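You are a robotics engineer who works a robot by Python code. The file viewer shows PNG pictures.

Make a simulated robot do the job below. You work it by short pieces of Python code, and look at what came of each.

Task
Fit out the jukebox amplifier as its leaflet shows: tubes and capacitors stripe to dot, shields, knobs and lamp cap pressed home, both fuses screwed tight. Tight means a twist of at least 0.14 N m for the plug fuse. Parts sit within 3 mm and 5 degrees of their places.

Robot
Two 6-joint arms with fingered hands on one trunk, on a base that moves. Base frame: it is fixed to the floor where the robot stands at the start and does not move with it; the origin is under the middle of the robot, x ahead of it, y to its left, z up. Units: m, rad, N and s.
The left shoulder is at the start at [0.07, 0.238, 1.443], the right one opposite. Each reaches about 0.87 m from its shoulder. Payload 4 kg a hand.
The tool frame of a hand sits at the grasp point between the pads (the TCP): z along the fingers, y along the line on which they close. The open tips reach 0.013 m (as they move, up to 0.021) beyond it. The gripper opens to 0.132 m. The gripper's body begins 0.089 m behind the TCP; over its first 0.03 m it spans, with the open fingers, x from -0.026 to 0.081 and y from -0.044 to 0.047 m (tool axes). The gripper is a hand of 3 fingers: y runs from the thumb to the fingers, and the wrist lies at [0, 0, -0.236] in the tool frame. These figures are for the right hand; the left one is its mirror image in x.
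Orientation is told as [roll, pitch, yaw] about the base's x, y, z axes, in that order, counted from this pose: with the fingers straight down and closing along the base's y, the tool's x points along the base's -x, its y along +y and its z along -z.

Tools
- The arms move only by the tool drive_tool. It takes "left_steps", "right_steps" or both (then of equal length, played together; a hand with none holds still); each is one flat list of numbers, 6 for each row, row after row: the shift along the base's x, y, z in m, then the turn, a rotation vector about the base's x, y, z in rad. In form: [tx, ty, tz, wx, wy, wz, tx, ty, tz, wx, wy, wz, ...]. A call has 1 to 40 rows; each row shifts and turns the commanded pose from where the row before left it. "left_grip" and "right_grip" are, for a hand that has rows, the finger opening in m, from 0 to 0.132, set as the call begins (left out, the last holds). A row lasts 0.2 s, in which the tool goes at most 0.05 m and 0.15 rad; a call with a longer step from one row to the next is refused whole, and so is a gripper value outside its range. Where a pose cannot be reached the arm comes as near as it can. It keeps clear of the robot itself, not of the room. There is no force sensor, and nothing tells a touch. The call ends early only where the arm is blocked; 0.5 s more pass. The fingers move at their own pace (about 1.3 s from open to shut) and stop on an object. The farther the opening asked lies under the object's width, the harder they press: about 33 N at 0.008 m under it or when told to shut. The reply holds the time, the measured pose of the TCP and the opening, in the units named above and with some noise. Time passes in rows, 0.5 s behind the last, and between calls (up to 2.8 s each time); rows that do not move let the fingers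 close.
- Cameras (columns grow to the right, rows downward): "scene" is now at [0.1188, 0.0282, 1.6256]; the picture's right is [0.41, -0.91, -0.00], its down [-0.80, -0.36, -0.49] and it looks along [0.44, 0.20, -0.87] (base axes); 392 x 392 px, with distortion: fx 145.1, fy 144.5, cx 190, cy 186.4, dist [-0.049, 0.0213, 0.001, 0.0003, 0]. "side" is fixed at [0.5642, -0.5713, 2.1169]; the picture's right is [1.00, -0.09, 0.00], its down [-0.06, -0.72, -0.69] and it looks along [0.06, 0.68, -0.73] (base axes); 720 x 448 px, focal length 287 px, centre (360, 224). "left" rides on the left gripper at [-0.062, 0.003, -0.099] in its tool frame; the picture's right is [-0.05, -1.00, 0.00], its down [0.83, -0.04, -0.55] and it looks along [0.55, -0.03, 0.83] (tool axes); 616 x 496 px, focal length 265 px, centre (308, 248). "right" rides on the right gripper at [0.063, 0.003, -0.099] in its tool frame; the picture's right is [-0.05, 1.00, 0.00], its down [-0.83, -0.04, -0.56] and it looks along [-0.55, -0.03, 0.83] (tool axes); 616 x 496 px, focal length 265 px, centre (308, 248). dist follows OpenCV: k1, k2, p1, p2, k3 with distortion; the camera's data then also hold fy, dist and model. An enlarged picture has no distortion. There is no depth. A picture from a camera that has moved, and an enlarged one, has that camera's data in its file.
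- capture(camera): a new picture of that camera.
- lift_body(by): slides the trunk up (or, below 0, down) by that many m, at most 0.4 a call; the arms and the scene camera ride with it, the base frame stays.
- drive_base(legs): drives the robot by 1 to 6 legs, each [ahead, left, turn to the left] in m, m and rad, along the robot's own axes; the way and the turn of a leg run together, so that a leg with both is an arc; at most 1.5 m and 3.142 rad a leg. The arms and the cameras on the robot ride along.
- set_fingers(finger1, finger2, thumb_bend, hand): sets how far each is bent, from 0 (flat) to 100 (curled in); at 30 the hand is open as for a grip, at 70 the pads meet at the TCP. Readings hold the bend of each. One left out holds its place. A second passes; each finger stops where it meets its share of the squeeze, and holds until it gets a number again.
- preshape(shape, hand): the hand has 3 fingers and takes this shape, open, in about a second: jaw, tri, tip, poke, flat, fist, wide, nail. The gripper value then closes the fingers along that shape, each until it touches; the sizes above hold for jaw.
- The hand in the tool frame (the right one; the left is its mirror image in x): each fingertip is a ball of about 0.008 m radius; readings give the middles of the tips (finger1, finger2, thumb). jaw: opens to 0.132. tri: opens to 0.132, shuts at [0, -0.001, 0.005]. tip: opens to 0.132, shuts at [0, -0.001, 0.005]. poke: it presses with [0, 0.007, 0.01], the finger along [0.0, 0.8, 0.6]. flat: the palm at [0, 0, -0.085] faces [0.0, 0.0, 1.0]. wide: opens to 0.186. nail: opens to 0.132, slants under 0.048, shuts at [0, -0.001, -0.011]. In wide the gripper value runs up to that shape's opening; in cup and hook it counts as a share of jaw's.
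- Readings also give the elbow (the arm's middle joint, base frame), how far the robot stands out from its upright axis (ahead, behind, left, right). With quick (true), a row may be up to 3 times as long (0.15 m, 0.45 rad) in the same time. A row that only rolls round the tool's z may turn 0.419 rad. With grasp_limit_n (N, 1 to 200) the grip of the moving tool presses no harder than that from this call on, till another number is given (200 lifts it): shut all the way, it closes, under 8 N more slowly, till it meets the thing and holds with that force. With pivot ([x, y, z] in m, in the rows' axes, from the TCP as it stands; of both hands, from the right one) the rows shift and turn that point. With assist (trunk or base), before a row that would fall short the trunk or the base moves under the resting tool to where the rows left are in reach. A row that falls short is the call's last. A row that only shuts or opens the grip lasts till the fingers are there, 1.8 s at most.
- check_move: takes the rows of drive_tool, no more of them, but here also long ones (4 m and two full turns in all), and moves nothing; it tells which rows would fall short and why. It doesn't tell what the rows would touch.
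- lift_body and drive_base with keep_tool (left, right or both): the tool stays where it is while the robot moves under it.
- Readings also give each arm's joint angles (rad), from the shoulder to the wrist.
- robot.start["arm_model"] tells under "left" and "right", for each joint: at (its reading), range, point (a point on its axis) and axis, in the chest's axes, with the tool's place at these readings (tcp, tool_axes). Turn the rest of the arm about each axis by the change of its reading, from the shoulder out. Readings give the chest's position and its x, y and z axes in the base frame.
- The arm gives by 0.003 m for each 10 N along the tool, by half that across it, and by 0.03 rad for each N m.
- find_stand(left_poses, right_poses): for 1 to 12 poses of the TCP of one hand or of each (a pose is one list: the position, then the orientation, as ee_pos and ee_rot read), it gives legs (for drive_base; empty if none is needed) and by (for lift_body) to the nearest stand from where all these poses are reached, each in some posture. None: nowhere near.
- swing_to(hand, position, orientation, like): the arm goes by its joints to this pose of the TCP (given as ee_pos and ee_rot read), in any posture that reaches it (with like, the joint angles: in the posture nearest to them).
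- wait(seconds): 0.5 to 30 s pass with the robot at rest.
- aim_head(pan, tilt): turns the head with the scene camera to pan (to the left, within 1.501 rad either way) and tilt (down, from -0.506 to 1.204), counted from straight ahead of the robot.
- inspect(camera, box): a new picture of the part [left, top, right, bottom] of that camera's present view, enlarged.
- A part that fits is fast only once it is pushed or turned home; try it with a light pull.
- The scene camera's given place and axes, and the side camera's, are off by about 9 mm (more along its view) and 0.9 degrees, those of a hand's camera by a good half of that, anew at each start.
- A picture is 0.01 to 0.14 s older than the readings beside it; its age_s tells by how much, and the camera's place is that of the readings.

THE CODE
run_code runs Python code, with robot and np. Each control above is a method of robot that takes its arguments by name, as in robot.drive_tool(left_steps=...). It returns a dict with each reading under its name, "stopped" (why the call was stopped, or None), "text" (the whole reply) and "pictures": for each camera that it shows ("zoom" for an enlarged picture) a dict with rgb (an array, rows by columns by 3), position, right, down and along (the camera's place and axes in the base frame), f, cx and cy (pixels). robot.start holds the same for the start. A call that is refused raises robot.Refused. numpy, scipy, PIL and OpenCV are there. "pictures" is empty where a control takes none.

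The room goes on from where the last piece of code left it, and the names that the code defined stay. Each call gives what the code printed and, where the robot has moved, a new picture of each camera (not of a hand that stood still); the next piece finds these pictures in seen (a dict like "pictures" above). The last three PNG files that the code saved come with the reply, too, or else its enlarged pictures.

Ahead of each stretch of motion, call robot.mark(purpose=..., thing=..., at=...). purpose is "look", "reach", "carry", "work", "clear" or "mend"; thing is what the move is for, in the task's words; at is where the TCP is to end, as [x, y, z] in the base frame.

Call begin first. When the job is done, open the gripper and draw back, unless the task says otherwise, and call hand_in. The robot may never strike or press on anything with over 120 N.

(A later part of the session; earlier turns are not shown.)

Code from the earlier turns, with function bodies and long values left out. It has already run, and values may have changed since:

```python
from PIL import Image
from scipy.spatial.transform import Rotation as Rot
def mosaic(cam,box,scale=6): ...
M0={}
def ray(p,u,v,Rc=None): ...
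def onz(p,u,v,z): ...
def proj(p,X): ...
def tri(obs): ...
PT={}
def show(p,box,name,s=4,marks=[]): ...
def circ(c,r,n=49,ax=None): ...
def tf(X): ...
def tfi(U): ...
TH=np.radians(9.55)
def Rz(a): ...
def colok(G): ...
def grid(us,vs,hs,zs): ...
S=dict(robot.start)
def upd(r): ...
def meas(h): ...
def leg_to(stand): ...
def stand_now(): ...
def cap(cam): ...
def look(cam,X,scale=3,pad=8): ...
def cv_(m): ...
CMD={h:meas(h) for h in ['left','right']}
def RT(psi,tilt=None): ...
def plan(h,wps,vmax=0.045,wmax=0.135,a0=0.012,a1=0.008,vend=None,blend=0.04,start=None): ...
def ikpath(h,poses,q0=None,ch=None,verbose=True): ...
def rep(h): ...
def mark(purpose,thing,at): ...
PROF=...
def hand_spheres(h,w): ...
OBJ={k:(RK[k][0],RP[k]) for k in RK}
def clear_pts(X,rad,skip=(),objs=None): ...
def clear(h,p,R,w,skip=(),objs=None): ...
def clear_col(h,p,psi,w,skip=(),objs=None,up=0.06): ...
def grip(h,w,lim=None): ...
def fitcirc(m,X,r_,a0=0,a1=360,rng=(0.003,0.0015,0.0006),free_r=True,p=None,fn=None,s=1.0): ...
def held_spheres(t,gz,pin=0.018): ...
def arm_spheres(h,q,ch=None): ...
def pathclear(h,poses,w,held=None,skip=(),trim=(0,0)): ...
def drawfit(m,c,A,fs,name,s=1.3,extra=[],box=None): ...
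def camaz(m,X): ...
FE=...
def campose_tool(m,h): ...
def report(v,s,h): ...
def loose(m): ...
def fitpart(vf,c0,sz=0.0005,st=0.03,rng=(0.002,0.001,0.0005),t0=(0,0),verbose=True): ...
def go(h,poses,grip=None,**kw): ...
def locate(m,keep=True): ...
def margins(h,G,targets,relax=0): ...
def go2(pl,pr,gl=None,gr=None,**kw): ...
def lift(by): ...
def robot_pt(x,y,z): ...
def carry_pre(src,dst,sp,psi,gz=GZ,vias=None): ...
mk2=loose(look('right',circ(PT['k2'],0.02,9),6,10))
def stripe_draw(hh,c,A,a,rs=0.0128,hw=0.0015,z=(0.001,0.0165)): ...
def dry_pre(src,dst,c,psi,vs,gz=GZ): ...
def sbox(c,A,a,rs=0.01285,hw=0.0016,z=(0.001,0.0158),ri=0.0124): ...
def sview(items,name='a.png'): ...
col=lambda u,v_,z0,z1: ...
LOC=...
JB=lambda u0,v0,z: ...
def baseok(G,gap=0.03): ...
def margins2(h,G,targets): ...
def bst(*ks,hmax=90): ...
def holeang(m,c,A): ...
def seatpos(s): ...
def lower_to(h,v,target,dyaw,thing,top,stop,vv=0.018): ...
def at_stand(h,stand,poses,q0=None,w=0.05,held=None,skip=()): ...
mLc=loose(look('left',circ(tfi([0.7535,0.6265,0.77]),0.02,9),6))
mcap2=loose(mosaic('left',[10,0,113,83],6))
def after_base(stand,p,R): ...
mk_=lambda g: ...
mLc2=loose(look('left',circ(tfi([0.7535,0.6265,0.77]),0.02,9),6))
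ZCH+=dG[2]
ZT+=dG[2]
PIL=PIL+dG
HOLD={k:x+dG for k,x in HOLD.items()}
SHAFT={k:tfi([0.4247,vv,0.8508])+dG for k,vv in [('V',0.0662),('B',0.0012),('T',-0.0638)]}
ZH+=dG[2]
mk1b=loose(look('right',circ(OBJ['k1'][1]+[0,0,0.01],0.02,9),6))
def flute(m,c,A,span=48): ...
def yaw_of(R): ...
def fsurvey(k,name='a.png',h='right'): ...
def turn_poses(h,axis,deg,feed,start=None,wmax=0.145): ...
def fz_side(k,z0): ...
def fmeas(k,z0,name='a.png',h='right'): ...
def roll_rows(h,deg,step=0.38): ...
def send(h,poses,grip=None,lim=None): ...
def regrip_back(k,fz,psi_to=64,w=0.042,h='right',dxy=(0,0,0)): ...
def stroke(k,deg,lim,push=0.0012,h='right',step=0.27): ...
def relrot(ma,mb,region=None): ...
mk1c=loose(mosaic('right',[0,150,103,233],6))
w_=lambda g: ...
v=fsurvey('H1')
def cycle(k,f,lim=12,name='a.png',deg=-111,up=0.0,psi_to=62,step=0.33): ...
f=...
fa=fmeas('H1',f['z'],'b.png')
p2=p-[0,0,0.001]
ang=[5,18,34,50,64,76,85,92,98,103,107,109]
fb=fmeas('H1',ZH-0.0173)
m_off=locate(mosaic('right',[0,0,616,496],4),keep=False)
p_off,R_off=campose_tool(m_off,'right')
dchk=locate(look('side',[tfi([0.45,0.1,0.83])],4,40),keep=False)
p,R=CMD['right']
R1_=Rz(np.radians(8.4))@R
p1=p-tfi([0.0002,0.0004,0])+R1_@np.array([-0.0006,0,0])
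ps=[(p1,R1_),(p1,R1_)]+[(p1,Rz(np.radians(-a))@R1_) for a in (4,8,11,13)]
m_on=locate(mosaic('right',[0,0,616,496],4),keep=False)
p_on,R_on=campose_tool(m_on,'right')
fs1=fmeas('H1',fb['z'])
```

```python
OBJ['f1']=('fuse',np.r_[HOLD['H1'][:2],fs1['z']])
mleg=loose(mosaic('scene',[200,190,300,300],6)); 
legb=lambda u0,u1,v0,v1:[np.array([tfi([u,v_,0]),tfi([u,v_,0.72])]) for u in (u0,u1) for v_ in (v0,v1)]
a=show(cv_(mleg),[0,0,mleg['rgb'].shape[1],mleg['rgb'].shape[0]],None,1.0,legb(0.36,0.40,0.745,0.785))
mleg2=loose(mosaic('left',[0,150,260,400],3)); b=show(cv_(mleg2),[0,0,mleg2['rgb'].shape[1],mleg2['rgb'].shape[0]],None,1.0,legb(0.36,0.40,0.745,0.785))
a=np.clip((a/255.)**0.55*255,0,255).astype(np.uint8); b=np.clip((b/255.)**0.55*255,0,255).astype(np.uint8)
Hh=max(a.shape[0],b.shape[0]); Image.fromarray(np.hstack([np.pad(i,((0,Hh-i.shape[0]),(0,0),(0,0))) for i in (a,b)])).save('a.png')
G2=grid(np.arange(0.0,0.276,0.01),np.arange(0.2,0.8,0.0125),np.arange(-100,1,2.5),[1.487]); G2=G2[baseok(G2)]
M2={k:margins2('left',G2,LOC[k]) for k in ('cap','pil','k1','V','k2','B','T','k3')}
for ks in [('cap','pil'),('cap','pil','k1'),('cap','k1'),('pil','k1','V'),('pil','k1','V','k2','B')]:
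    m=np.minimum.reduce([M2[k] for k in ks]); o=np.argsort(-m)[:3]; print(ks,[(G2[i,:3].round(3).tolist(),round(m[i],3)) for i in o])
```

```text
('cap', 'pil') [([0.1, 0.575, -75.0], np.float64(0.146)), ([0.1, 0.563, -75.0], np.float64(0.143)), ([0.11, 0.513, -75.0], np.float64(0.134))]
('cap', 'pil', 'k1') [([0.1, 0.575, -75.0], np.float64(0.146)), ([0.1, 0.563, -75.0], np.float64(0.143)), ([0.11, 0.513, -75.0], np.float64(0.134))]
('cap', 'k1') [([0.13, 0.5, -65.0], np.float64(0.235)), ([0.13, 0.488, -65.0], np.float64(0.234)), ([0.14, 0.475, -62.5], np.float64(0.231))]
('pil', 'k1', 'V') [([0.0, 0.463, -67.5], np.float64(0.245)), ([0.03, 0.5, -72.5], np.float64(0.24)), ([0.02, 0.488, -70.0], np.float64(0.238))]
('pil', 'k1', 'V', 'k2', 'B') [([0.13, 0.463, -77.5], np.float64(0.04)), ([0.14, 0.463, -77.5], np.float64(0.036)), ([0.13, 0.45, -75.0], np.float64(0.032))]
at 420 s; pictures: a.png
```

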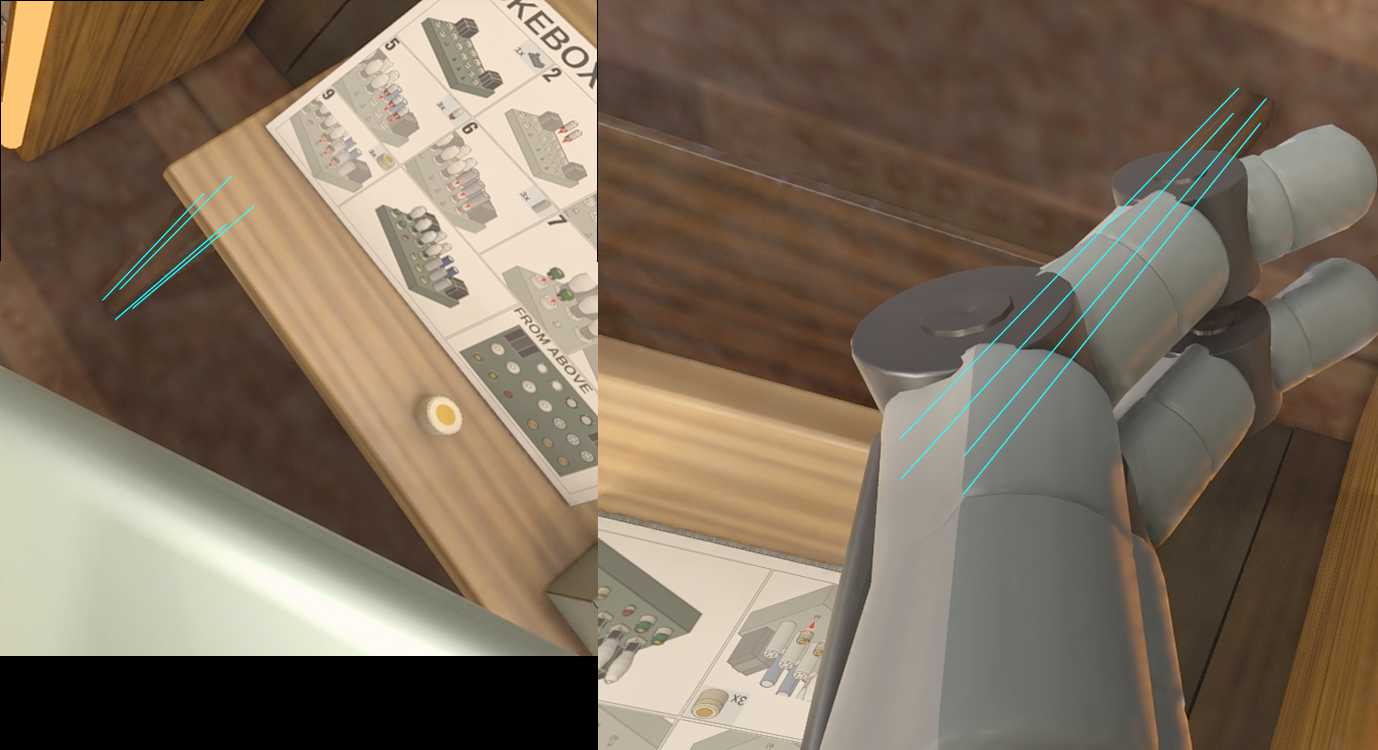

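```python
ims=[]
Xs=[]
for m_ in (mLc,mLc2):
    cc,rr,e=fitcirc(m_,tfi([0.7555,0.629,0.772]),0.0115,rng=(0.005,0.002,0.0008)); print(tf(cc),rr,e,tf(cv_(m_)['position'])); Xs.append((cv_(m_),*proj(cv_(m_),cc)))
print(tf(tri(Xs)))
for m_ in (mLc,mLc2):
    p=cv_(m_); uv=proj(p,tri(Xs)); ims.append(show(p,[uv[0]-80,uv[1]-80,uv[0]+80,uv[1]+80],None,3.2)[:496,:496])
ims.append(mcap2['rgb'][:496]); print(tf(cv_(mcap2)['position']))
Image.fromarray(np.hstack(ims)).save('a.png')
K1=fitcirc(mk1b,tfi([0.397,0.5,0.783]),0.0086,rng=(0.004,0.002,0.0008)); print(tf(K1[0]),K1[1:],tf(cv_(mk1b)['position']))
Image.fromarray(np.hstack([mk1b['rgb'][:496],mk1c['rgb'][:496],mk2['rgb'][:496]])).save('b.png')
```

```text
[0.7561 0.6308 0.772 ] 0.01202893752068635 0.06997155066050523 [0.7114 0.5768 1.169 ]
[0.7551 0.6287 0.772 ] 0.011556218402492742 0.8800811794269264 [0.7687 0.7171 1.1592]
[0.7553 0.63   0.7778]
[0.8135 0.7682 0.979 ]
[0.3992 0.5008 0.783 ] (np.float64(0.008828471494901442), np.float64(0.09279144381021492)) [0.2525 0.4705 1.1096]
Traceback (most recent call last):
  File "code167", line 11, in <module>
    Image.fromarray(np.hstack([mk1b['rgb'][:496],mk1c['rgb'][:496],mk2['rgb'][:496]])).save('b.png')
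                    ~~~~~~~~~^^^^^^^^^^^^^^^^^^^^^^^^^^^^^^^^^^^^^^^^^^^^^^^^^^^^^^^^
ValueError: all the input array dimensions except for the concatenation axis must match exactly, but along dimension 0, the array at index 0 has size 496 and the array at index 2 has size 495
at 420 s; pictures: a.png
```

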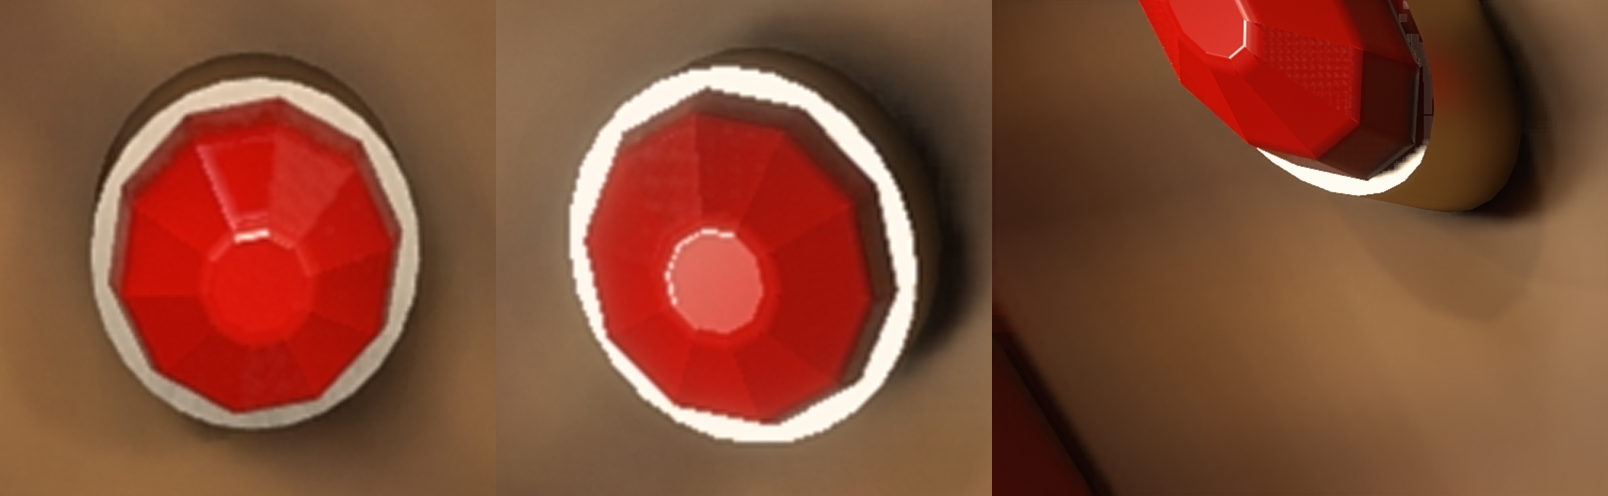

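```python
PROF['lamp']=[(0.012,0),(0.012,0.012),(0.0105,0.016),(0.004,0.023)]; GL=0.0148; GK=0.018
cL=tfi([0.7548,0.6285,ZT]); OBJ['cap']=('lamp',cL); OBJ['k1']=('knob',tfi([0.3985,0.5005,ZT]))
for k in ('k2','k3'): OBJ[k]=('knob',np.r_[PT[k][:2],ZT])
pseat=np.r_[PIL[:2],ZCH+0.003]
print('cap',[(psi,round(float(clear_col('left',cL+[0,0,GL],psi,0.042,['cap','table'])[0])*1000,1)) for psi in range(50,131,10)])
print('pil',[(psi,round(float(clear_col('left',pseat+[0,0,GL],psi,0.036,['chassis'])[0])*1000,1)) for psi in range(120,241,10)])
for k in 'VBT': print(k,[(psi,round(float(clear_col('left',np.r_[SHAFT[k][:2],ZCH+0.003+GK],psi,0.042,['chassis'])[0])*1000,1)) for psi in range(90,271,15)])
def base_path_ok(stand):
    x,y,th=S['robot x, y, heading']; lg=leg_to(stand); out=[]
    for t in np.linspace(0,1,30):
        a=lg[2]*t; V=np.eye(2) if abs(a)<1e-6 else np.array([[np.sin(a),-(1-np.cos(a))],[1-np.cos(a),np.sin(a)]])/a
        d=Rz(th)@np.r_[V@np.array(lg[:2])*t,0]; U=tf(d+[x,y,0]); out.append([U[0],U[1],np.degrees(th+a-TH),1.487])
    out=np.array(out); gap=max([g_ for g_ in np.arange(-0.02,0.2,0.01) if baseok(out,g_).all()] or [-1]); print('base path gap to legs/shelf',round(gap,2),'column ok',colok(out).all(),'u range',out[:,0].min().round(3),out[:,0].max().round(3))
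hsL=held_spheres('lamp',GL,0)
for S4 in [(0.11,0.513,-75,1.487),(0.105,0.53,-76,1.487),(0.11,0.50,-74,1.487)]:
    base_path_ok(S4); st=after_base(S4,*CMD['left']); print(tf(st[0]),yaw_of(st[1]))
    pa_=plan('left',[(tfi([0.62,0.30,1.0]),None),(tfi([0.745,0.40,0.92]),None),(cL+[0,0,0.085],RT(90)),(cL+[0,0,0.05],RT(90))],blend=[0.06,0.08,0.02],start=st)
    Q=at_stand('left',S4,pa_+[(cL+[0,0,GL],RT(90))],q0=S['left_joint angles'],w=0.042,skip=['cap','table'])
    pb_=plan('left',[(cL+[0,0,0.075],RT(90),0.025),(tfi([0.745,0.39,0.92]),None),(tfi([0.62,0.25,1.0]),None),(tfi([0.45,0.19,1.0]),RT(135)),(pseat+[0,0,0.09],RT(140)),(pseat+[0,0,0.035],RT(140))],blend=[0.02,0.08,0.06,0.03,0.02],start=(cL+[0,0,GL],RT(90)))
    Q=at_stand('left',S4,pb_+[(pseat+[0,0,GL-0.006],RT(140))],q0=Q[-1],w=0.02,skip=['cap','table','chassis'])
    Q=at_stand('left',S4,[(OBJ['k1'][1]+[0,0,z],RT(170)) for z in (0.15,0.1,0.05,GK)],q0=Q[-1],w=0.045,skip=['k1','table'])
```

```text
cap [(50, 6.9), (60, 13.3), (70, 20.9), (80, 29.2), (90, 26.3), (100, 18.0), (110, 10.5), (120, 4.5), (130, 0.1)]
pil [(120, 11.8), (130, 20.2), (140, 20.1), (150, 14.7), (160, 9.1), (170, 5.2), (180, 3.8), (190, 5.3), (200, 9.2), (210, 14.8), (220, 17.0), (230, 8.6), (240, 1.6)]
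V [(90, 8.1), (105, 7.6), (120, 6.3), (135, 12.3), (150, 23.1), (165, 33.2), (180, 39.6), (195, 32.0), (210, 18.7), (225, 7.7), (240, 2.5), (255, 5.6), (270, 2.6)]
B [(90, 4.0), (105, 12.7), (120, 10.8), (135, 16.2), (150, 26.7), (165, 39.5), (180, 43.7), (195, 33.0), (210, 21.7), (225, 9.5), (240, 1.6), (255, 2.1), (270, 0.9)]
T [(90, 1.9), (105, 8.5), (120, 14.4), (135, 17.7), (150, 26.8), (165, 39.0), (180, 47.0), (195, 39.0), (210, 26.0), (225, 13.0), (240, 3.1), (255, 0.2), (270, 1.5)]
base path gap to legs/shelf -0.01 column ok True u range -0.109 0.11
[0.4786 0.3359 1.0001] 88.92991531686165
left (0.11, 0.513, -75, 1.487) margins [ 0.32  0.97  0.29  1.28  0.34 -0.05] err 0.0000 q1 0.57..1.11 q6 -1.51..-3.05 arm 0.044 leaflet hand 0.023 leaflet
left (0.11, 0.513, -75, 1.487) margins [0.37 0.34 0.58 1.3  0.13 0.05] err 0.0000 q1 -0.06..1.08 q6 -2.96..-0.95 arm 0.032 O3 hand 0.020 H2
left (0.11, 0.513, -75, 1.487) margins [0.11 0.52 0.32 2.74 0.86 2.58] err 0.0000 q1 0.11..0.23 q6 -0.29..-0.42 arm 0.079 leaflet hand 0.035 leaflet
base path gap to legs/shelf 0.0 column ok True u range -0.109 0.105
[0.4704 0.3465 1.0001] 87.92991531686165
left (0.105, 0.53, -76, 1.487) margins [ 0.34  0.97  0.29  1.29  0.34 -0.03] err 0.0000 q1 0.57..1.09 q6 -1.52..-3.04 arm 0.047 leaflet hand 0.011 leaflet
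left (0.105, 0.53, -76, 1.487) margins [0.39 0.36 0.56 1.31 0.13 0.06] err 0.0000 q1 -0.04..1.07 q6 -2.94..-0.93 arm 0.032 O3 hand 0.020 H2
left (0.105, 0.53, -76, 1.487) margins [0.15 0.52 0.33 2.72 0.83 2.6 ] err 0.0000 q1 0.12..0.24 q6 -0.27..-0.41 arm 0.079 leaflet hand 0.035 leaflet
base path gap to legs/shelf 0.0 column ok True u range -0.109 0.11
[0.4816 0.3294 1.0001] 89.92991531686164
left (0.11, 0.5, -74, 1.487) margins [ 0.32  0.97  0.29  1.27  0.34 -0.1 ] err 0.0000 q1 0.57..1.11 q6 -1.51..-3.10 arm 0.043 leaflet hand 0.023 leaflet
left (0.11, 0.5, -74, 1.487) margins [0.37 0.33 0.55 1.29 0.13 0.  ] err 0.0000 q1 -0.08..1.08 q6 -3.00..-0.97 arm 0.032 O3 hand 0.020 H2
left (0.11, 0.5, -74, 1.487) margins [0.09 0.52 0.32 2.73 0.89 2.56] err 0.0000 q1 0.12..0.24 q6 -0.30..-0.44 arm 0.079 leaflet hand 0.035 leaflet
at 420 s; pictures: none, as the robot has not moved
```

```python
def legs_to(stands):
    keep=list(S['robot x, y, heading']); out=[]
    try:
        for st in stands:
            base_path_ok(st); out.append(leg_to(st)); X=tfi([st[0],st[1],0]); S['robot x, y, heading']=[X[0],X[1],np.radians(st[2])+TH]
    finally: S['robot x, y, heading']=keep
    return out
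def sweep_legs(h,legs,w,pose,held=None):
    x,y,th=S['robot x, y, heading']; p,R=pose; hs=hand_spheres(h,w)
    if held is not None: hs=np.r_[hs,held]
    q=ikpath(h,plan(h,[(p,R)]) if np.linalg.norm(p-CMD[h][0])>1e-4 else [(p,R)],verbose=False)[2][-1]; sp_=np.r_[np.c_[hs[:,:3]@R.T+p,hs[:,3]],arm_spheres(h,q)]; loc=(sp_[:,:3]-[x,y,0])@Rz(th); out=(9,None)
    for lg in legs:
        for t in np.linspace(0,1,15):
            a=lg[2]*t; V=np.eye(2) if abs(a)<1e-6 else np.array([[np.sin(a),-(1-np.cos(a))],[1-np.cos(a),np.sin(a)]])/a
            d=Rz(th)@np.r_[V@np.array(lg[:2])*t,0]; out=min(out,clear_pts(loc@Rz(th+a).T+[x,y,0]+d,sp_[:,3]),key=lambda t:t[0])
        x+=d[0]; y+=d[1]; th+=a
    print('  sweep',h,'%.4f %s'%out); return out[0]
def move_legs(legs):
    x,y,th=S['robot x, y, heading']; r=upd(robot.drive_base(legs=legs)); x2,y2,th2=S['robot x, y, heading']; D=Rz(th2-th)
    if r.get('stopped'): print('STOPPED',r['stopped'])
    for h in CMD:
        pc,Rc=D@(CMD[h][0]-[x,y,0])+[x2,y2,0],D@CMD[h][1]; pm,Rm_=meas(h); pk,Rk=campose_tool(loose(cap(h)),h)
        dy=np.mean([0,Rot.from_matrix(Rm_@Rc.T).as_rotvec()[2],Rot.from_matrix(Rk@Rc.T).as_rotvec()[2]])
        CMD[h]=(np.r_[(0.2*pc+0.4*pm+0.4*pk)[:2],(0.6*pc+0.2*pm+0.2*pk)[2]],Rz(dy)@Rc)
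    print('stand',np.round(stand_now(),3)); rep('right'); rep('left'); return r
S4=(0.11,0.515,-75,1.487); lg=legs_to([(0.02,0.52,-75,1.487),S4]); print(lg)
p0,Rc=CMD['right']; pr=plan('right',[(p0+[0,0,0.03],Rc,0.025),(tfi([0.37,0.38,0.93]),None),(robot_pt(0.26,-0.31,0.99),RT(0))],blend=[0.015,0.06])
pathclear('right',pr,0.046,skip=['f1','H1']); ikpath('right',pr)
c1=sweep_legs('right',lg,0.046,pr[-1]); c2=sweep_legs('left',lg,0.047,CMD['left']); assert min(c1,c2)>0.015
mark('clear','fuse',pr[-1][0]); grip('right',0.046); go('right',pr)
mark('reach','lamp cap',cL+[0,0,GL]); move_legs(lg)
```

```text
base path gap to legs/shelf 0.04 column ok True u range -0.109 0.02
base path gap to legs/shelf 0.03 column ok True u range 0.02 0.11
[[0.1780273644048699, -0.04768767394924925, -1.9233179954302888], [0.028123343190672195, 0.08563922914050355, 0.0]]
  clearance hand 0.0075 O1 row 0 of 12
  clearance arm 0.0489 O1 row 0 of 12
rows 12 joint margins [0.53 0.9  0.28 1.89 0.36 2.35] ik err 0.0000 q end [-0.52  0.5   2.23  0.43 -1.64 -0.66]
  sweep right 0.1832 chassis
  sweep left 0.0269 O1
right U [0.4255 0.3159 0.8626] meas-cmd mm [-0.2  0.6 -1.3] deg [-0.16  0.02  0.37] w 0.0452 chest z 1.4882 t 420.7
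tips [[0.0123, 0.0317, 0.0046], [-0.0129, 0.0314, 0.0054], [-0.0001, -0.0318, 0.0042]] [56.0, 56.0, 56.0]
rows 12 joint margins [0.53 0.91 0.28 1.89 0.37 2.35] ik err 0.0000 q end [-0.52  0.5   2.23  0.43 -1.64 -0.65]
right U [0.2831 0.5071 0.9907] meas-cmd mm [0.9 0.6 0.7] deg [-0.34 -0.    0.02] w 0.0457 chest z 1.487 t 424.0
stand [  0.11    0.511 -76.643   1.487]
right U [-0.1313  0.1876  0.9906] meas-cmd mm [0.  1.  0.1] deg [-0.04  0.51 -0.03] w 0.0457 chest z 1.4872 t 430.4
left U [0.4758 0.3256 0.9976] meas-cmd mm [ 0.9  0.3 -1.9] deg [-0.05  0.13 -0.03] w 0.0469 chest z 1.4872 t 430.4
at 430 s; pictures: scene, right, left, side
```

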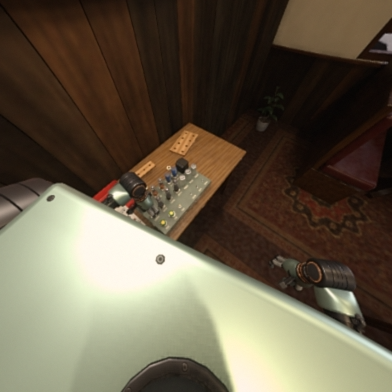

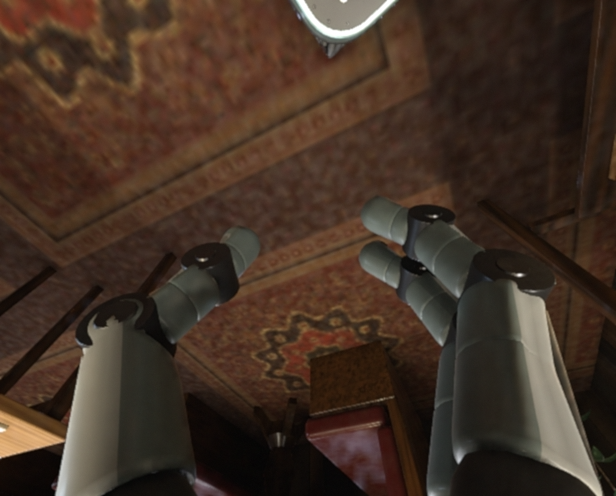

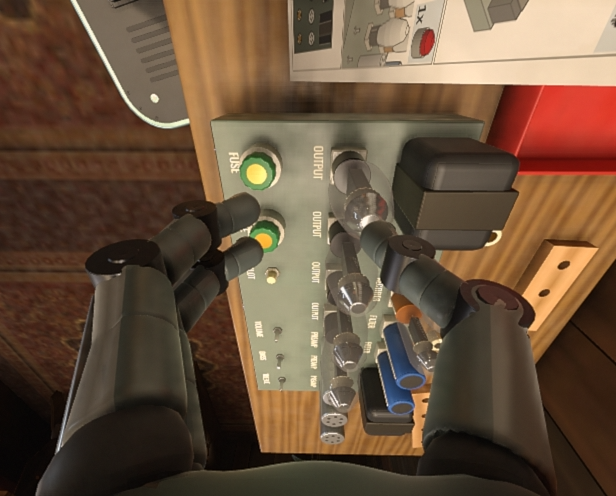

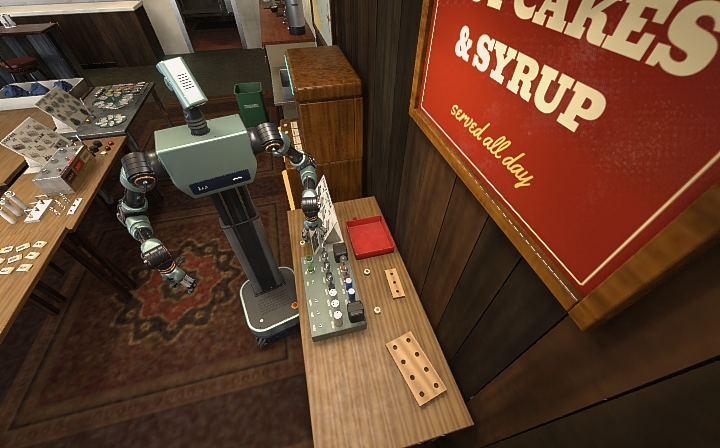

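```python
mL=locate(mosaic('left',[180,100,520,330],3),keep=False); pt,Rt=campose_tool(mL,'left'); print('tool-cmd',tf(pt-CMD['left'][0])*1000,yaw_of(Rt),yaw_of(CMD['left'][1]))
pa_=plan('left',[(tfi([0.61,0.275,1.005]),None),(tfi([0.75,0.38,0.93]),None),(cL+[0,0,0.09],RT(106)),(cL+[0,0,0.052],RT(106))],blend=[0.06,0.08,0.02])
full=pa_+[(cL+[0,0,GL],RT(106))]; pathclear('left',full,0.047,skip=['cap','table']); mm,em,Q=ikpath('left',full)
print([round(float(clear('left',p,R,0.047,['cap','table'])[0]),3) for p,R in full])
assert mm.min()>0.1 and min(clear('left',p,R,0.047)[0] for p,R in pa_)>0.015
go('left',pa_,grip=0.042)
hh=loose(look('left',np.r_[circ(cL,0.016,9),circ(cL+[0,0,0.023],0.016,9)],6,6)); 
show(cv_(hh),[0,0,616,496],'a.png',1.6,[circ(cL,0.012),circ(cL+[0,0,0.012],0.012),circ(cL+[0,0,0.023],0.0035)])
```

```text
refine left 13 dv [ 1.11  0.06  0.76  0.16 -1.1  -0.22] rms 0.18
tool-cmd [ 0.9866  0.3045 -0.4269] 87.3334618420514 87.30843146557393
  clearance hand 0.0134 tray row 18 of 19
  clearance arm 0.0487 leaflet row 18 of 19
rows 19 joint margins [0.23 0.96 0.29 1.2  0.34 0.21] ik err 0.0000 q end [-0.39  0.74  0.49  1.59 -0.67 -2.79]
[0.024, 0.028, 0.026, 0.036, 0.059, 0.045, 0.031, 0.044, 0.063, 0.072, 0.072, 0.063, 0.049, 0.038, 0.033, 0.026, 0.021, 0.02, 0.013]
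rows 18 joint margins [0.23 0.96 0.29 1.2  0.34 0.48] ik err 0.0000 q end [-0.67  0.85  0.85  1.6  -0.63 -2.52]
left U [0.7525 0.6274 0.8107] meas-cmd mm [-2.3 -1.1 -0.8] deg [ 0.13 -0.02  0.3 ] w 0.0415 chest z 1.4872 t 434.9
at 435 s; pictures: scene, right, left, side, a.png
```

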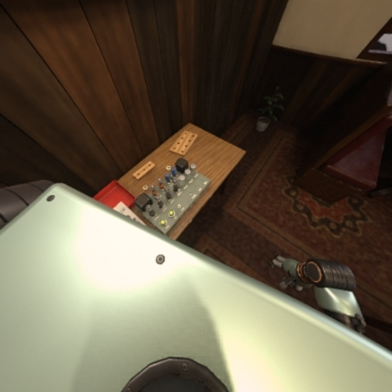

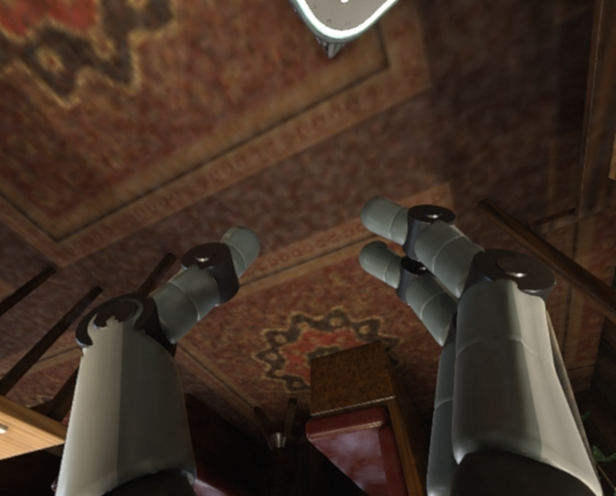

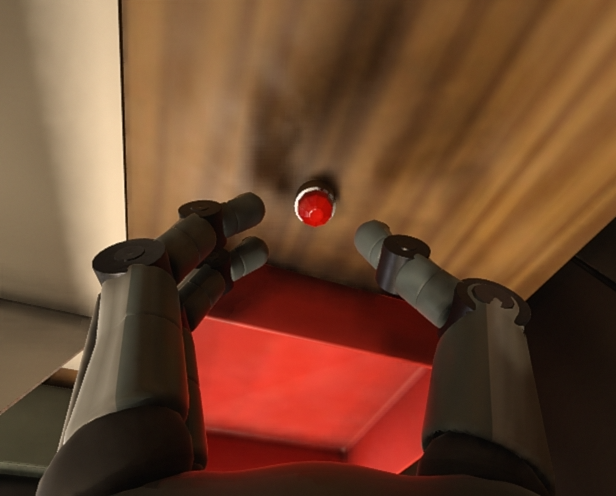

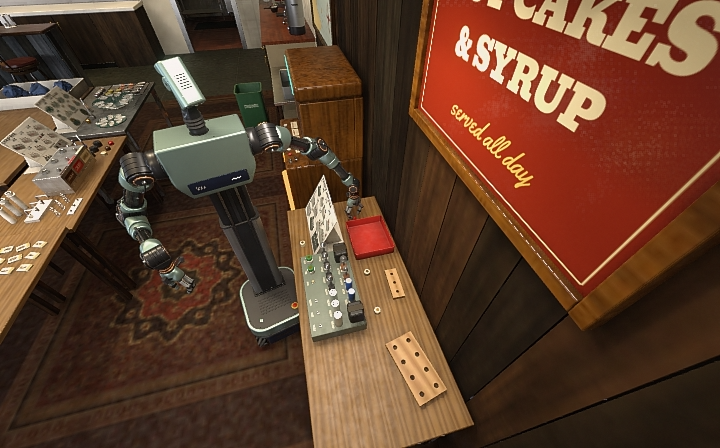

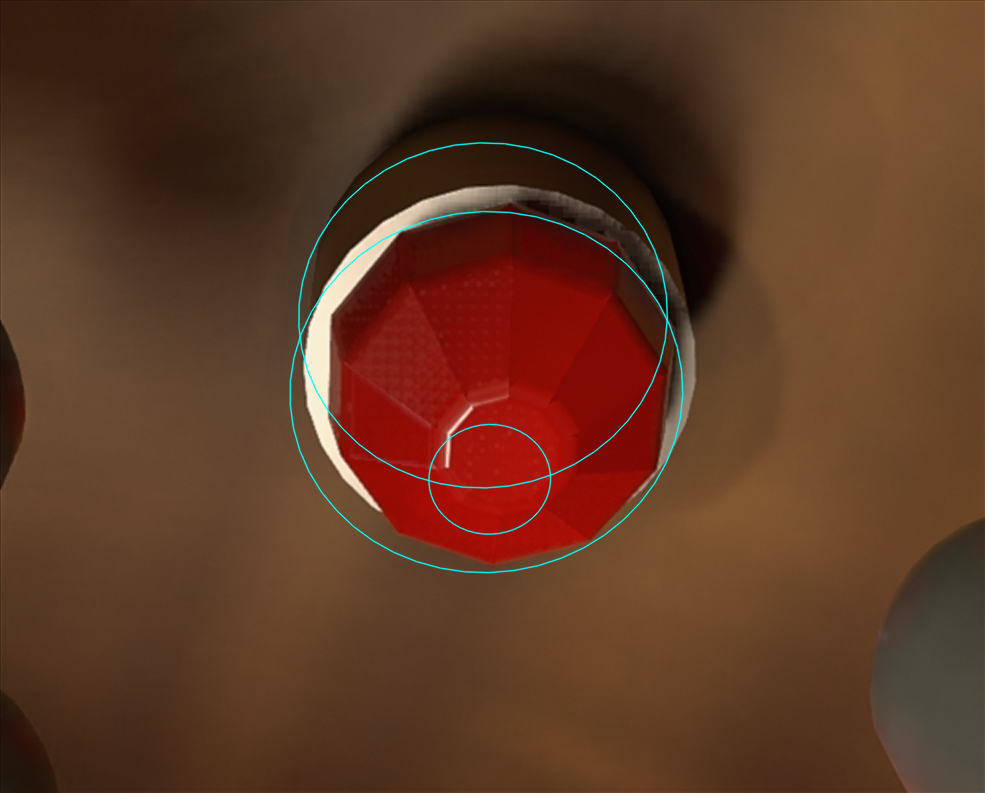

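```python
az=camaz(hh,cL)
cc,rr,e=fitcirc(hh,cL+[0,0,0.012],0.012,az-110,az+115,rng=(0.0025,0.0012,0.0005)); print(tf(cc-cL)*1000,rr,e)
for z in (0,0.001): print(z,[np.round(x,5) for x in (lambda t:(tf(t[0]-cc)[:2]*1000,t[1],t[2]))(fitcirc(hh,np.r_[cc[:2],ZT+z],0.012,az-60,az+30,rng=(0.001,0.0005),free_r=False))])
FE['lamp']={'hand':[('near',0.012,0.012,105),('near',0.012,0.0,50)],'far':[('near',0.012,0,70)]}
c,A=fitpart([(hh,FE['lamp']['hand'],1)],np.r_[cc[:2],ZT],sz=0.002,st=0.002,rng=(0.001,0.0005,0.0003)); print(tf(c),tf(c-cL)*1000)
dec=lambda r_,z,ph:np.array([c+[r_*np.cos(np.radians(ph+36*i)),r_*np.sin(np.radians(ph+36*i)),z] for i in range(11)])
p=cv_(hh); v0=onz(p,513/1.6,204/1.6,c[2]+0.012); ph=np.degrees(np.arctan2(*(v0-c)[1::-1])); print('jewel foot r',np.linalg.norm((v0-c)[:2]),ph)
def rz(u,v_,ph):
    d=ray(p,u,v_); n=np.array([np.cos(np.radians(ph)),np.sin(np.radians(ph)),0]); return d,n
for nm,(ua,va),(ub,vb) in [('shoulder',(513,255),(493,564)),('top',(507,397),(503,503))]:
    best=min(((np.linalg.norm((onz(p,ua/1.6,va/1.6,c[2]+z)+onz(p,ub/1.6,vb/1.6,c[2]+z))[:2]/2-c[:2]),z) for z in np.arange(0.012,0.03,0.0001))); z=best[1]
    print(nm,z,np.linalg.norm(onz(p,ua/1.6,va/1.6,c[2]+z)-onz(p,ub/1.6,vb/1.6,c[2]+z))/2)
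pt,Rt=campose_tool(hh,'left'); sp=dict(h=hh,c=c,A=A,pt=pt,Rt=Rt); print('tool',tf(pt),'tool-cmd',tf(pt-CMD['left'][0])*1000)
drawfit(hh,c,A,FE['lamp']['hand'],'a.png',1.6,extra=[dec(0.0108,0.012,ph),dec(0.0098,0.0172,ph),dec(0.0035,0.023,ph)])
```

```text
[ 0.2226  1.8602 12.    ] 0.011892352868428378 0.14930079613237468
0 [array([-0.1144, -0.0024]), np.float64(0.012), np.float64(0.32268)]
0.001 [array([-0.2603,  0.2808]), np.float64(0.012), np.float64(0.31156)]
  fit mm:  le/near -0.07~0.02; le/near 0.02~0.08;
[0.7551 0.6302 0.759 ] [ 0.3127  1.6706 -0.4701]
jewel foot r 0.01081559581547433 115.2437765165677
shoulder 0.017899999999999965 0.0099583921017362
top 0.022699999999999936 0.0033529876426429263
tool [0.7526 0.6297 0.8114] tool-cmd [-2.1865  1.1927 -0.1097]
at 435 s; pictures: a.png
```

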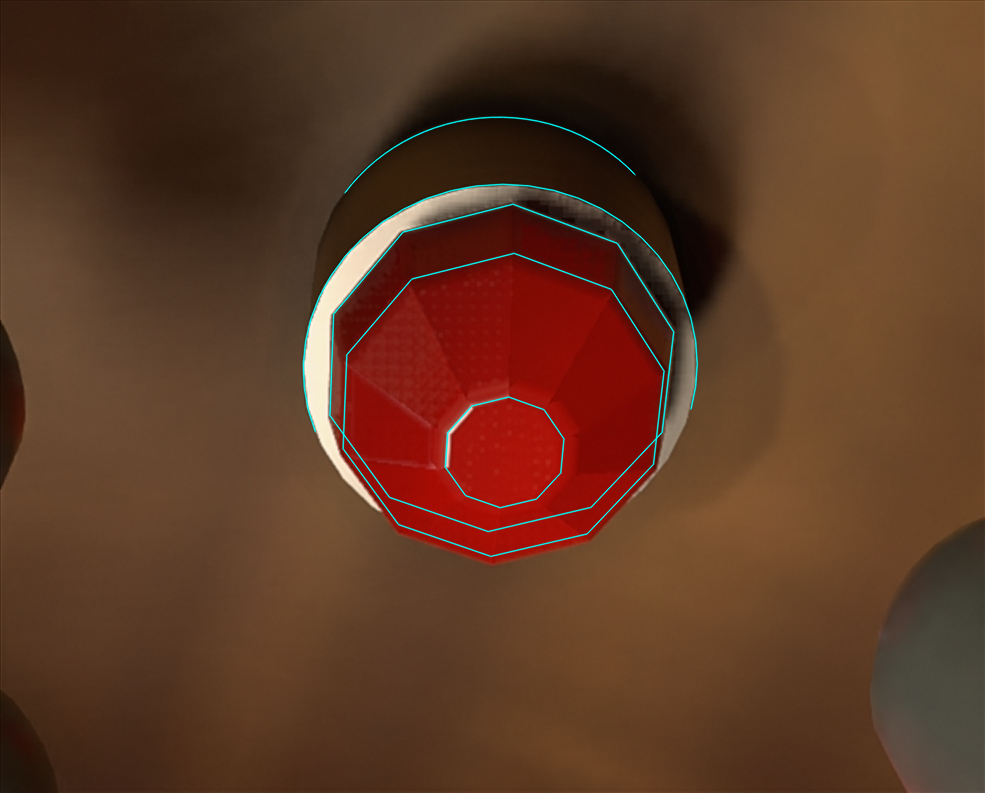

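```python
FE['lamp']['hand']=[('near',0.01193,0.012,100),('near',0.0119,0.0,45)]; GL=0.0147
CMD['left']=(sp['pt'],sp['Rt']); R=RT(106); g=sp['c']+[0,0,GL]-R@np.array([0,0.001,0]); mark('reach','lamp cap',g)
dz=CMD['left'][0][2]-g[2]; go('left',plan('left',[(g+[0,0,dz*0.6],R),(g+[0,0,0.0004],R,0.015)],blend=0.01))
def lampfit(c0,h='left',st=0.002,name='a.png',view=None,sz=0.002):
    hh=loose(look(h,np.r_[circ(c0,0.016,9),circ(c0+[0,0,0.023],0.016,9)],6,6))
    if view is not None: hh['view']=view
    c,A=fitpart([(hh,FE['lamp']['hand'],1)],c0,sz=sz,st=st,rng=(0.002,0.001,0.0005,0.0003)); pt,Rt=campose_tool(hh,h)
    print('in hand',np.round(Rt.T@(c-pt)*1000,2),'lean',np.round(np.degrees(tf(A[:,2])[:2]),2)); drawfit(hh,c,A,FE['lamp']['hand'],name,1.3); return dict(h=hh,c=c,A=A,pt=pt,Rt=Rt)
s2=lampfit(sp['c'])
```

```text
rows 4 joint margins [0.54 1.14 0.35 1.24 1.32 0.12] ik err 0.0000 q end [-0.33  0.74  0.38  1.62 -0.69 -2.88]
left U [0.755  0.6285 0.775 ] meas-cmd mm [-1.  -1.9  0.9] deg [-0.02  0.06 -0.33] w 0.0414 chest z 1.4882 t 436.2
  fit mm:  le/near -0.15~0.07; le/near 0.05~0.05;
in hand [ 0.11  0.55 16.16] lean [ 0.01 -0.01]
at 436 s; pictures: scene, left, side, a.png
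```

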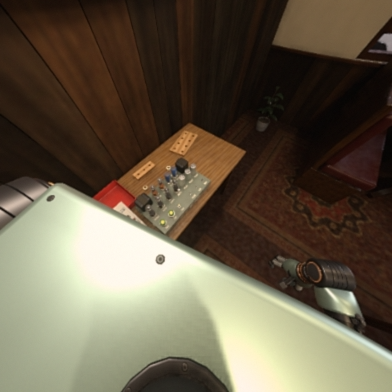

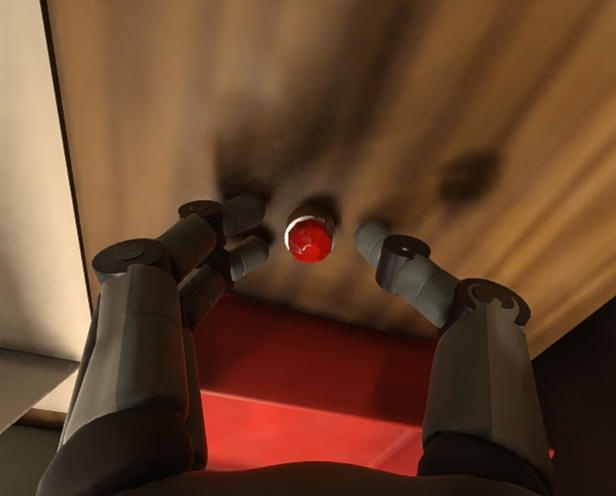

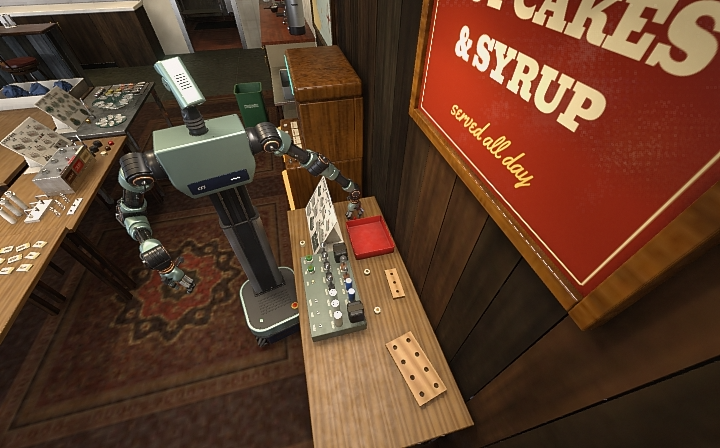

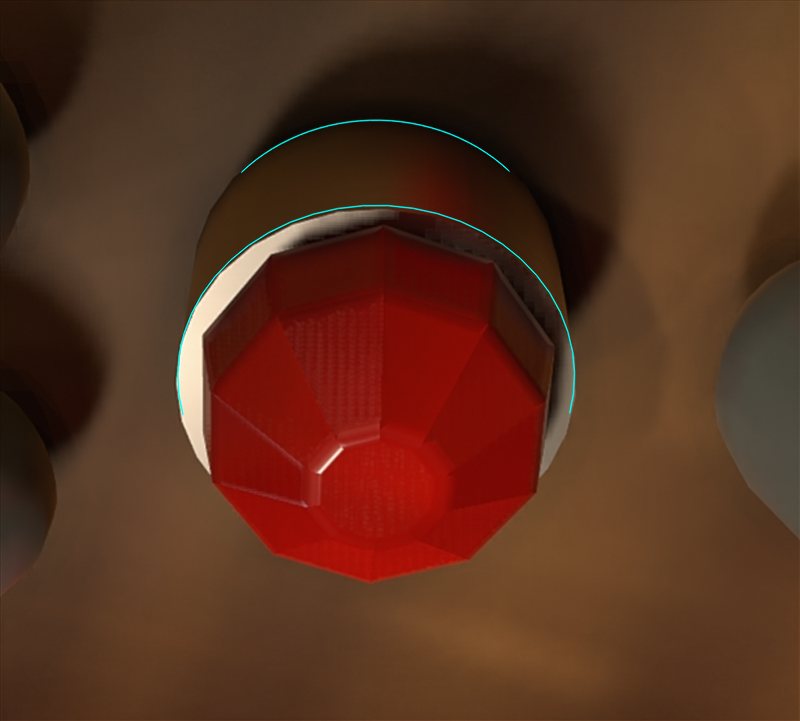

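```python
p,R=CMD['left']; g=p-[0,0,0.0014]; o_=OBJ.pop('cap'); PSI=136
pseat=np.r_[PIL[:2],ZCH+0.003]; hov=np.r_[PIL[:2],PIL[2]+0.007+GL]
w_=lambda g:[(g+[0,0,0.075],RT(106),0.025),(tfi([0.75,0.37,0.925]),None),(tfi([0.62,0.24,1.005]),None),(tfi([0.455,0.19,1.0]),RT(PSI-5)),(hov+tfi([-0.004,0,0.06]),RT(PSI)),(hov,RT(PSI),0.025)]
pb_=plan('left',w_(g),blend=[0.03,0.08,0.06,0.035,0.02],start=(g,R)); pathclear('left',pb_,0.018,held=hsL,skip=['table']); mm,em,Q=ikpath('left',pb_); print(min(q[1] for q in Q))
assert mm.min()>0.05 and min(clear('left',p_,R_,0.018,['table'])[0] for p_,R_ in pb_)>0.012
send('left',[(g,R)]); grip('left',0.0,18); s3=lampfit(sp['c'],st=0.03,name='b.png')
assert 0.008<S['left_gripper_width']<0.024 and np.degrees(np.linalg.norm(s3['A'][:2,2]))<5
mark('carry','lamp cap',pseat+[0,0,GL]); go('left',pb_)
mL=locate(mosaic('left',[0,0,616,330],3)); v=lampfit(campose_tool(mL,'left')[0]-[0,0,GL],st=0.03,view=mL['view']); report(v,PIL,'left')
```

```text
clearance hand 0.0189 tray row 0 of 24
  clearance held 0.0224 chassis row 23 of 24
  clearance arm 0.0455 O3 row 23 of 24
rows 24 joint margins [0.27 0.37 0.48 1.21 0.15 0.22] ik err 0.0000 q end [-0.03 -0.02  1.49 -0.02 -1.46 -1.  ]
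-0.031680058121535765
left U [0.7568 0.6294 0.7756] meas-cmd mm [ 0.7 -1.1  2.9] deg [-0.04 -0.07 -0.33] w 0.0274 chest z 1.4882 t 437.6
tips [[-0.0125, 0.0226, 0.0046], [0.0123, 0.0251, 0.0059], [0.0004, -0.0231, 0.0056]] [62.0, 59.0, 62.0]
  fit mm:  le/near -0.03~0.04; le/near 0.02~0.04;
in hand [-0.52  1.86 15.76] lean [ 0.9  -1.08]
Traceback (most recent call last):
  File "code173", line 7, in <module>
    assert 0.008<S['left_gripper_width']<0.024 and np.degrees(np.linalg.norm(s3['A'][:2,2]))<5
           ^^^^^^^^^^^^^^^^^^^^^^^^^^^^^^^^^^^^^^^^^^^^^^^^^^^^^^^^^^^^^^^^^^^^^^^^^^^^^^^^^^^
AssertionError
at 438 s; pictures: scene, left, side, b.png
```

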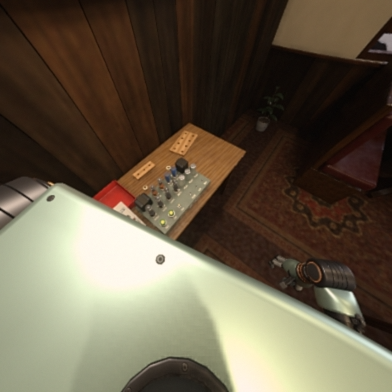

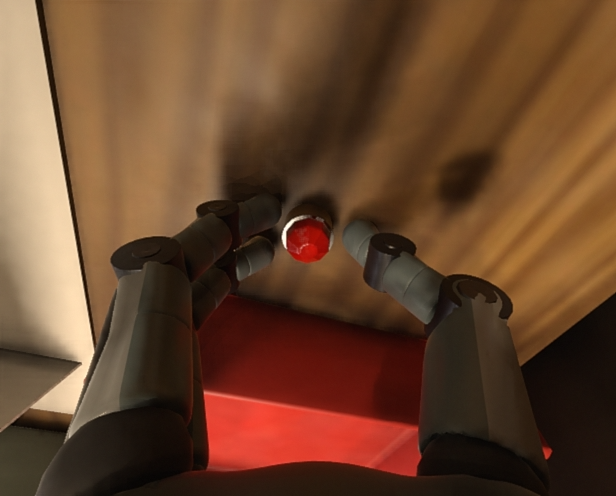

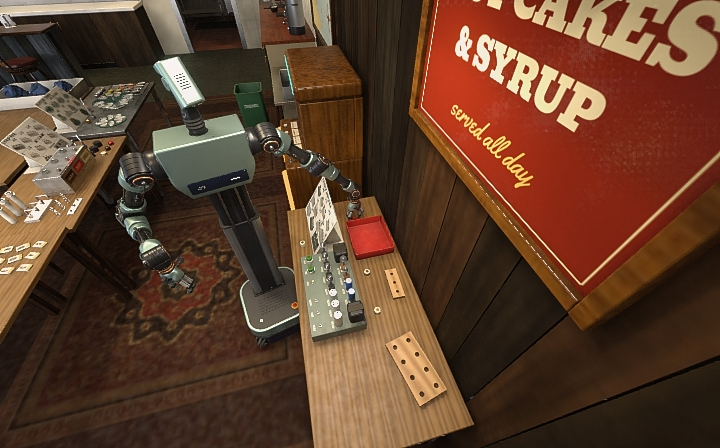

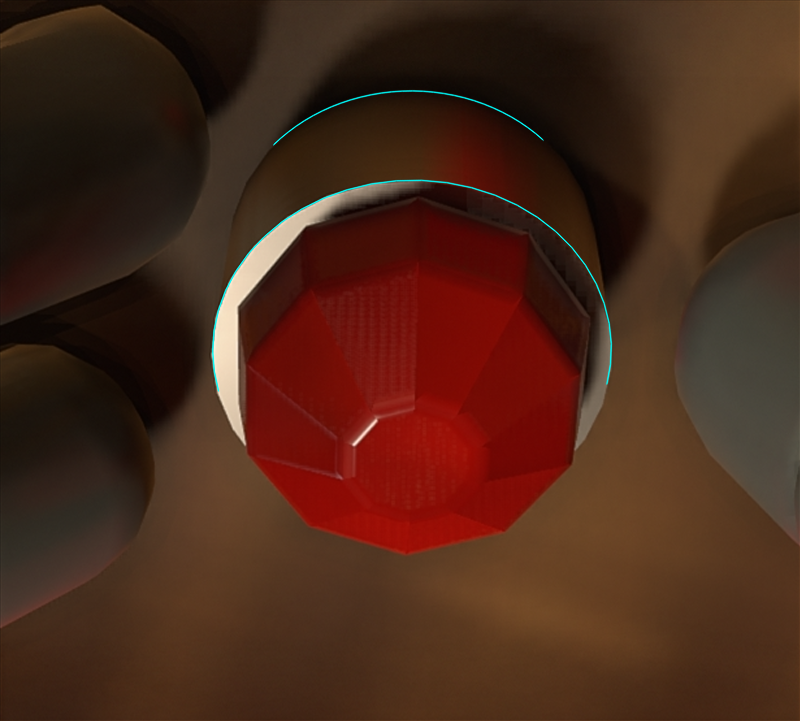

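```python
mark('reach','lamp cap',CMD['left'][0]+[0,0,0.0021])
p,R=CMD['left']; g=p+[0,0,0.0021]; send('left',[(g,R),(g,R),(g,R)],grip=0.0,lim=18); rep('left'); print(S['left_fingertips'])
s3=lampfit(sp['c'],st=0.03,name='b.png')
```

```text
left U [0.7561 0.6295 0.7746] meas-cmd mm [ 0.  -1.  -0.2] deg [-0.07  0.04 -0.33] w 0.0136 chest z 1.4868 t 438.7
[[-0.0124, 0.0139, 0.004], [0.0121, 0.0158, 0.0038], [-0.0001, -0.015, 0.0035]]
  fit mm:  le/near 0.02~0.07; le/near -0.02~0.07;
in hand [ 0.99  1.04 17.69] lean [0.16 0.72]
at 439 s; pictures: scene, left, side, b.png
```

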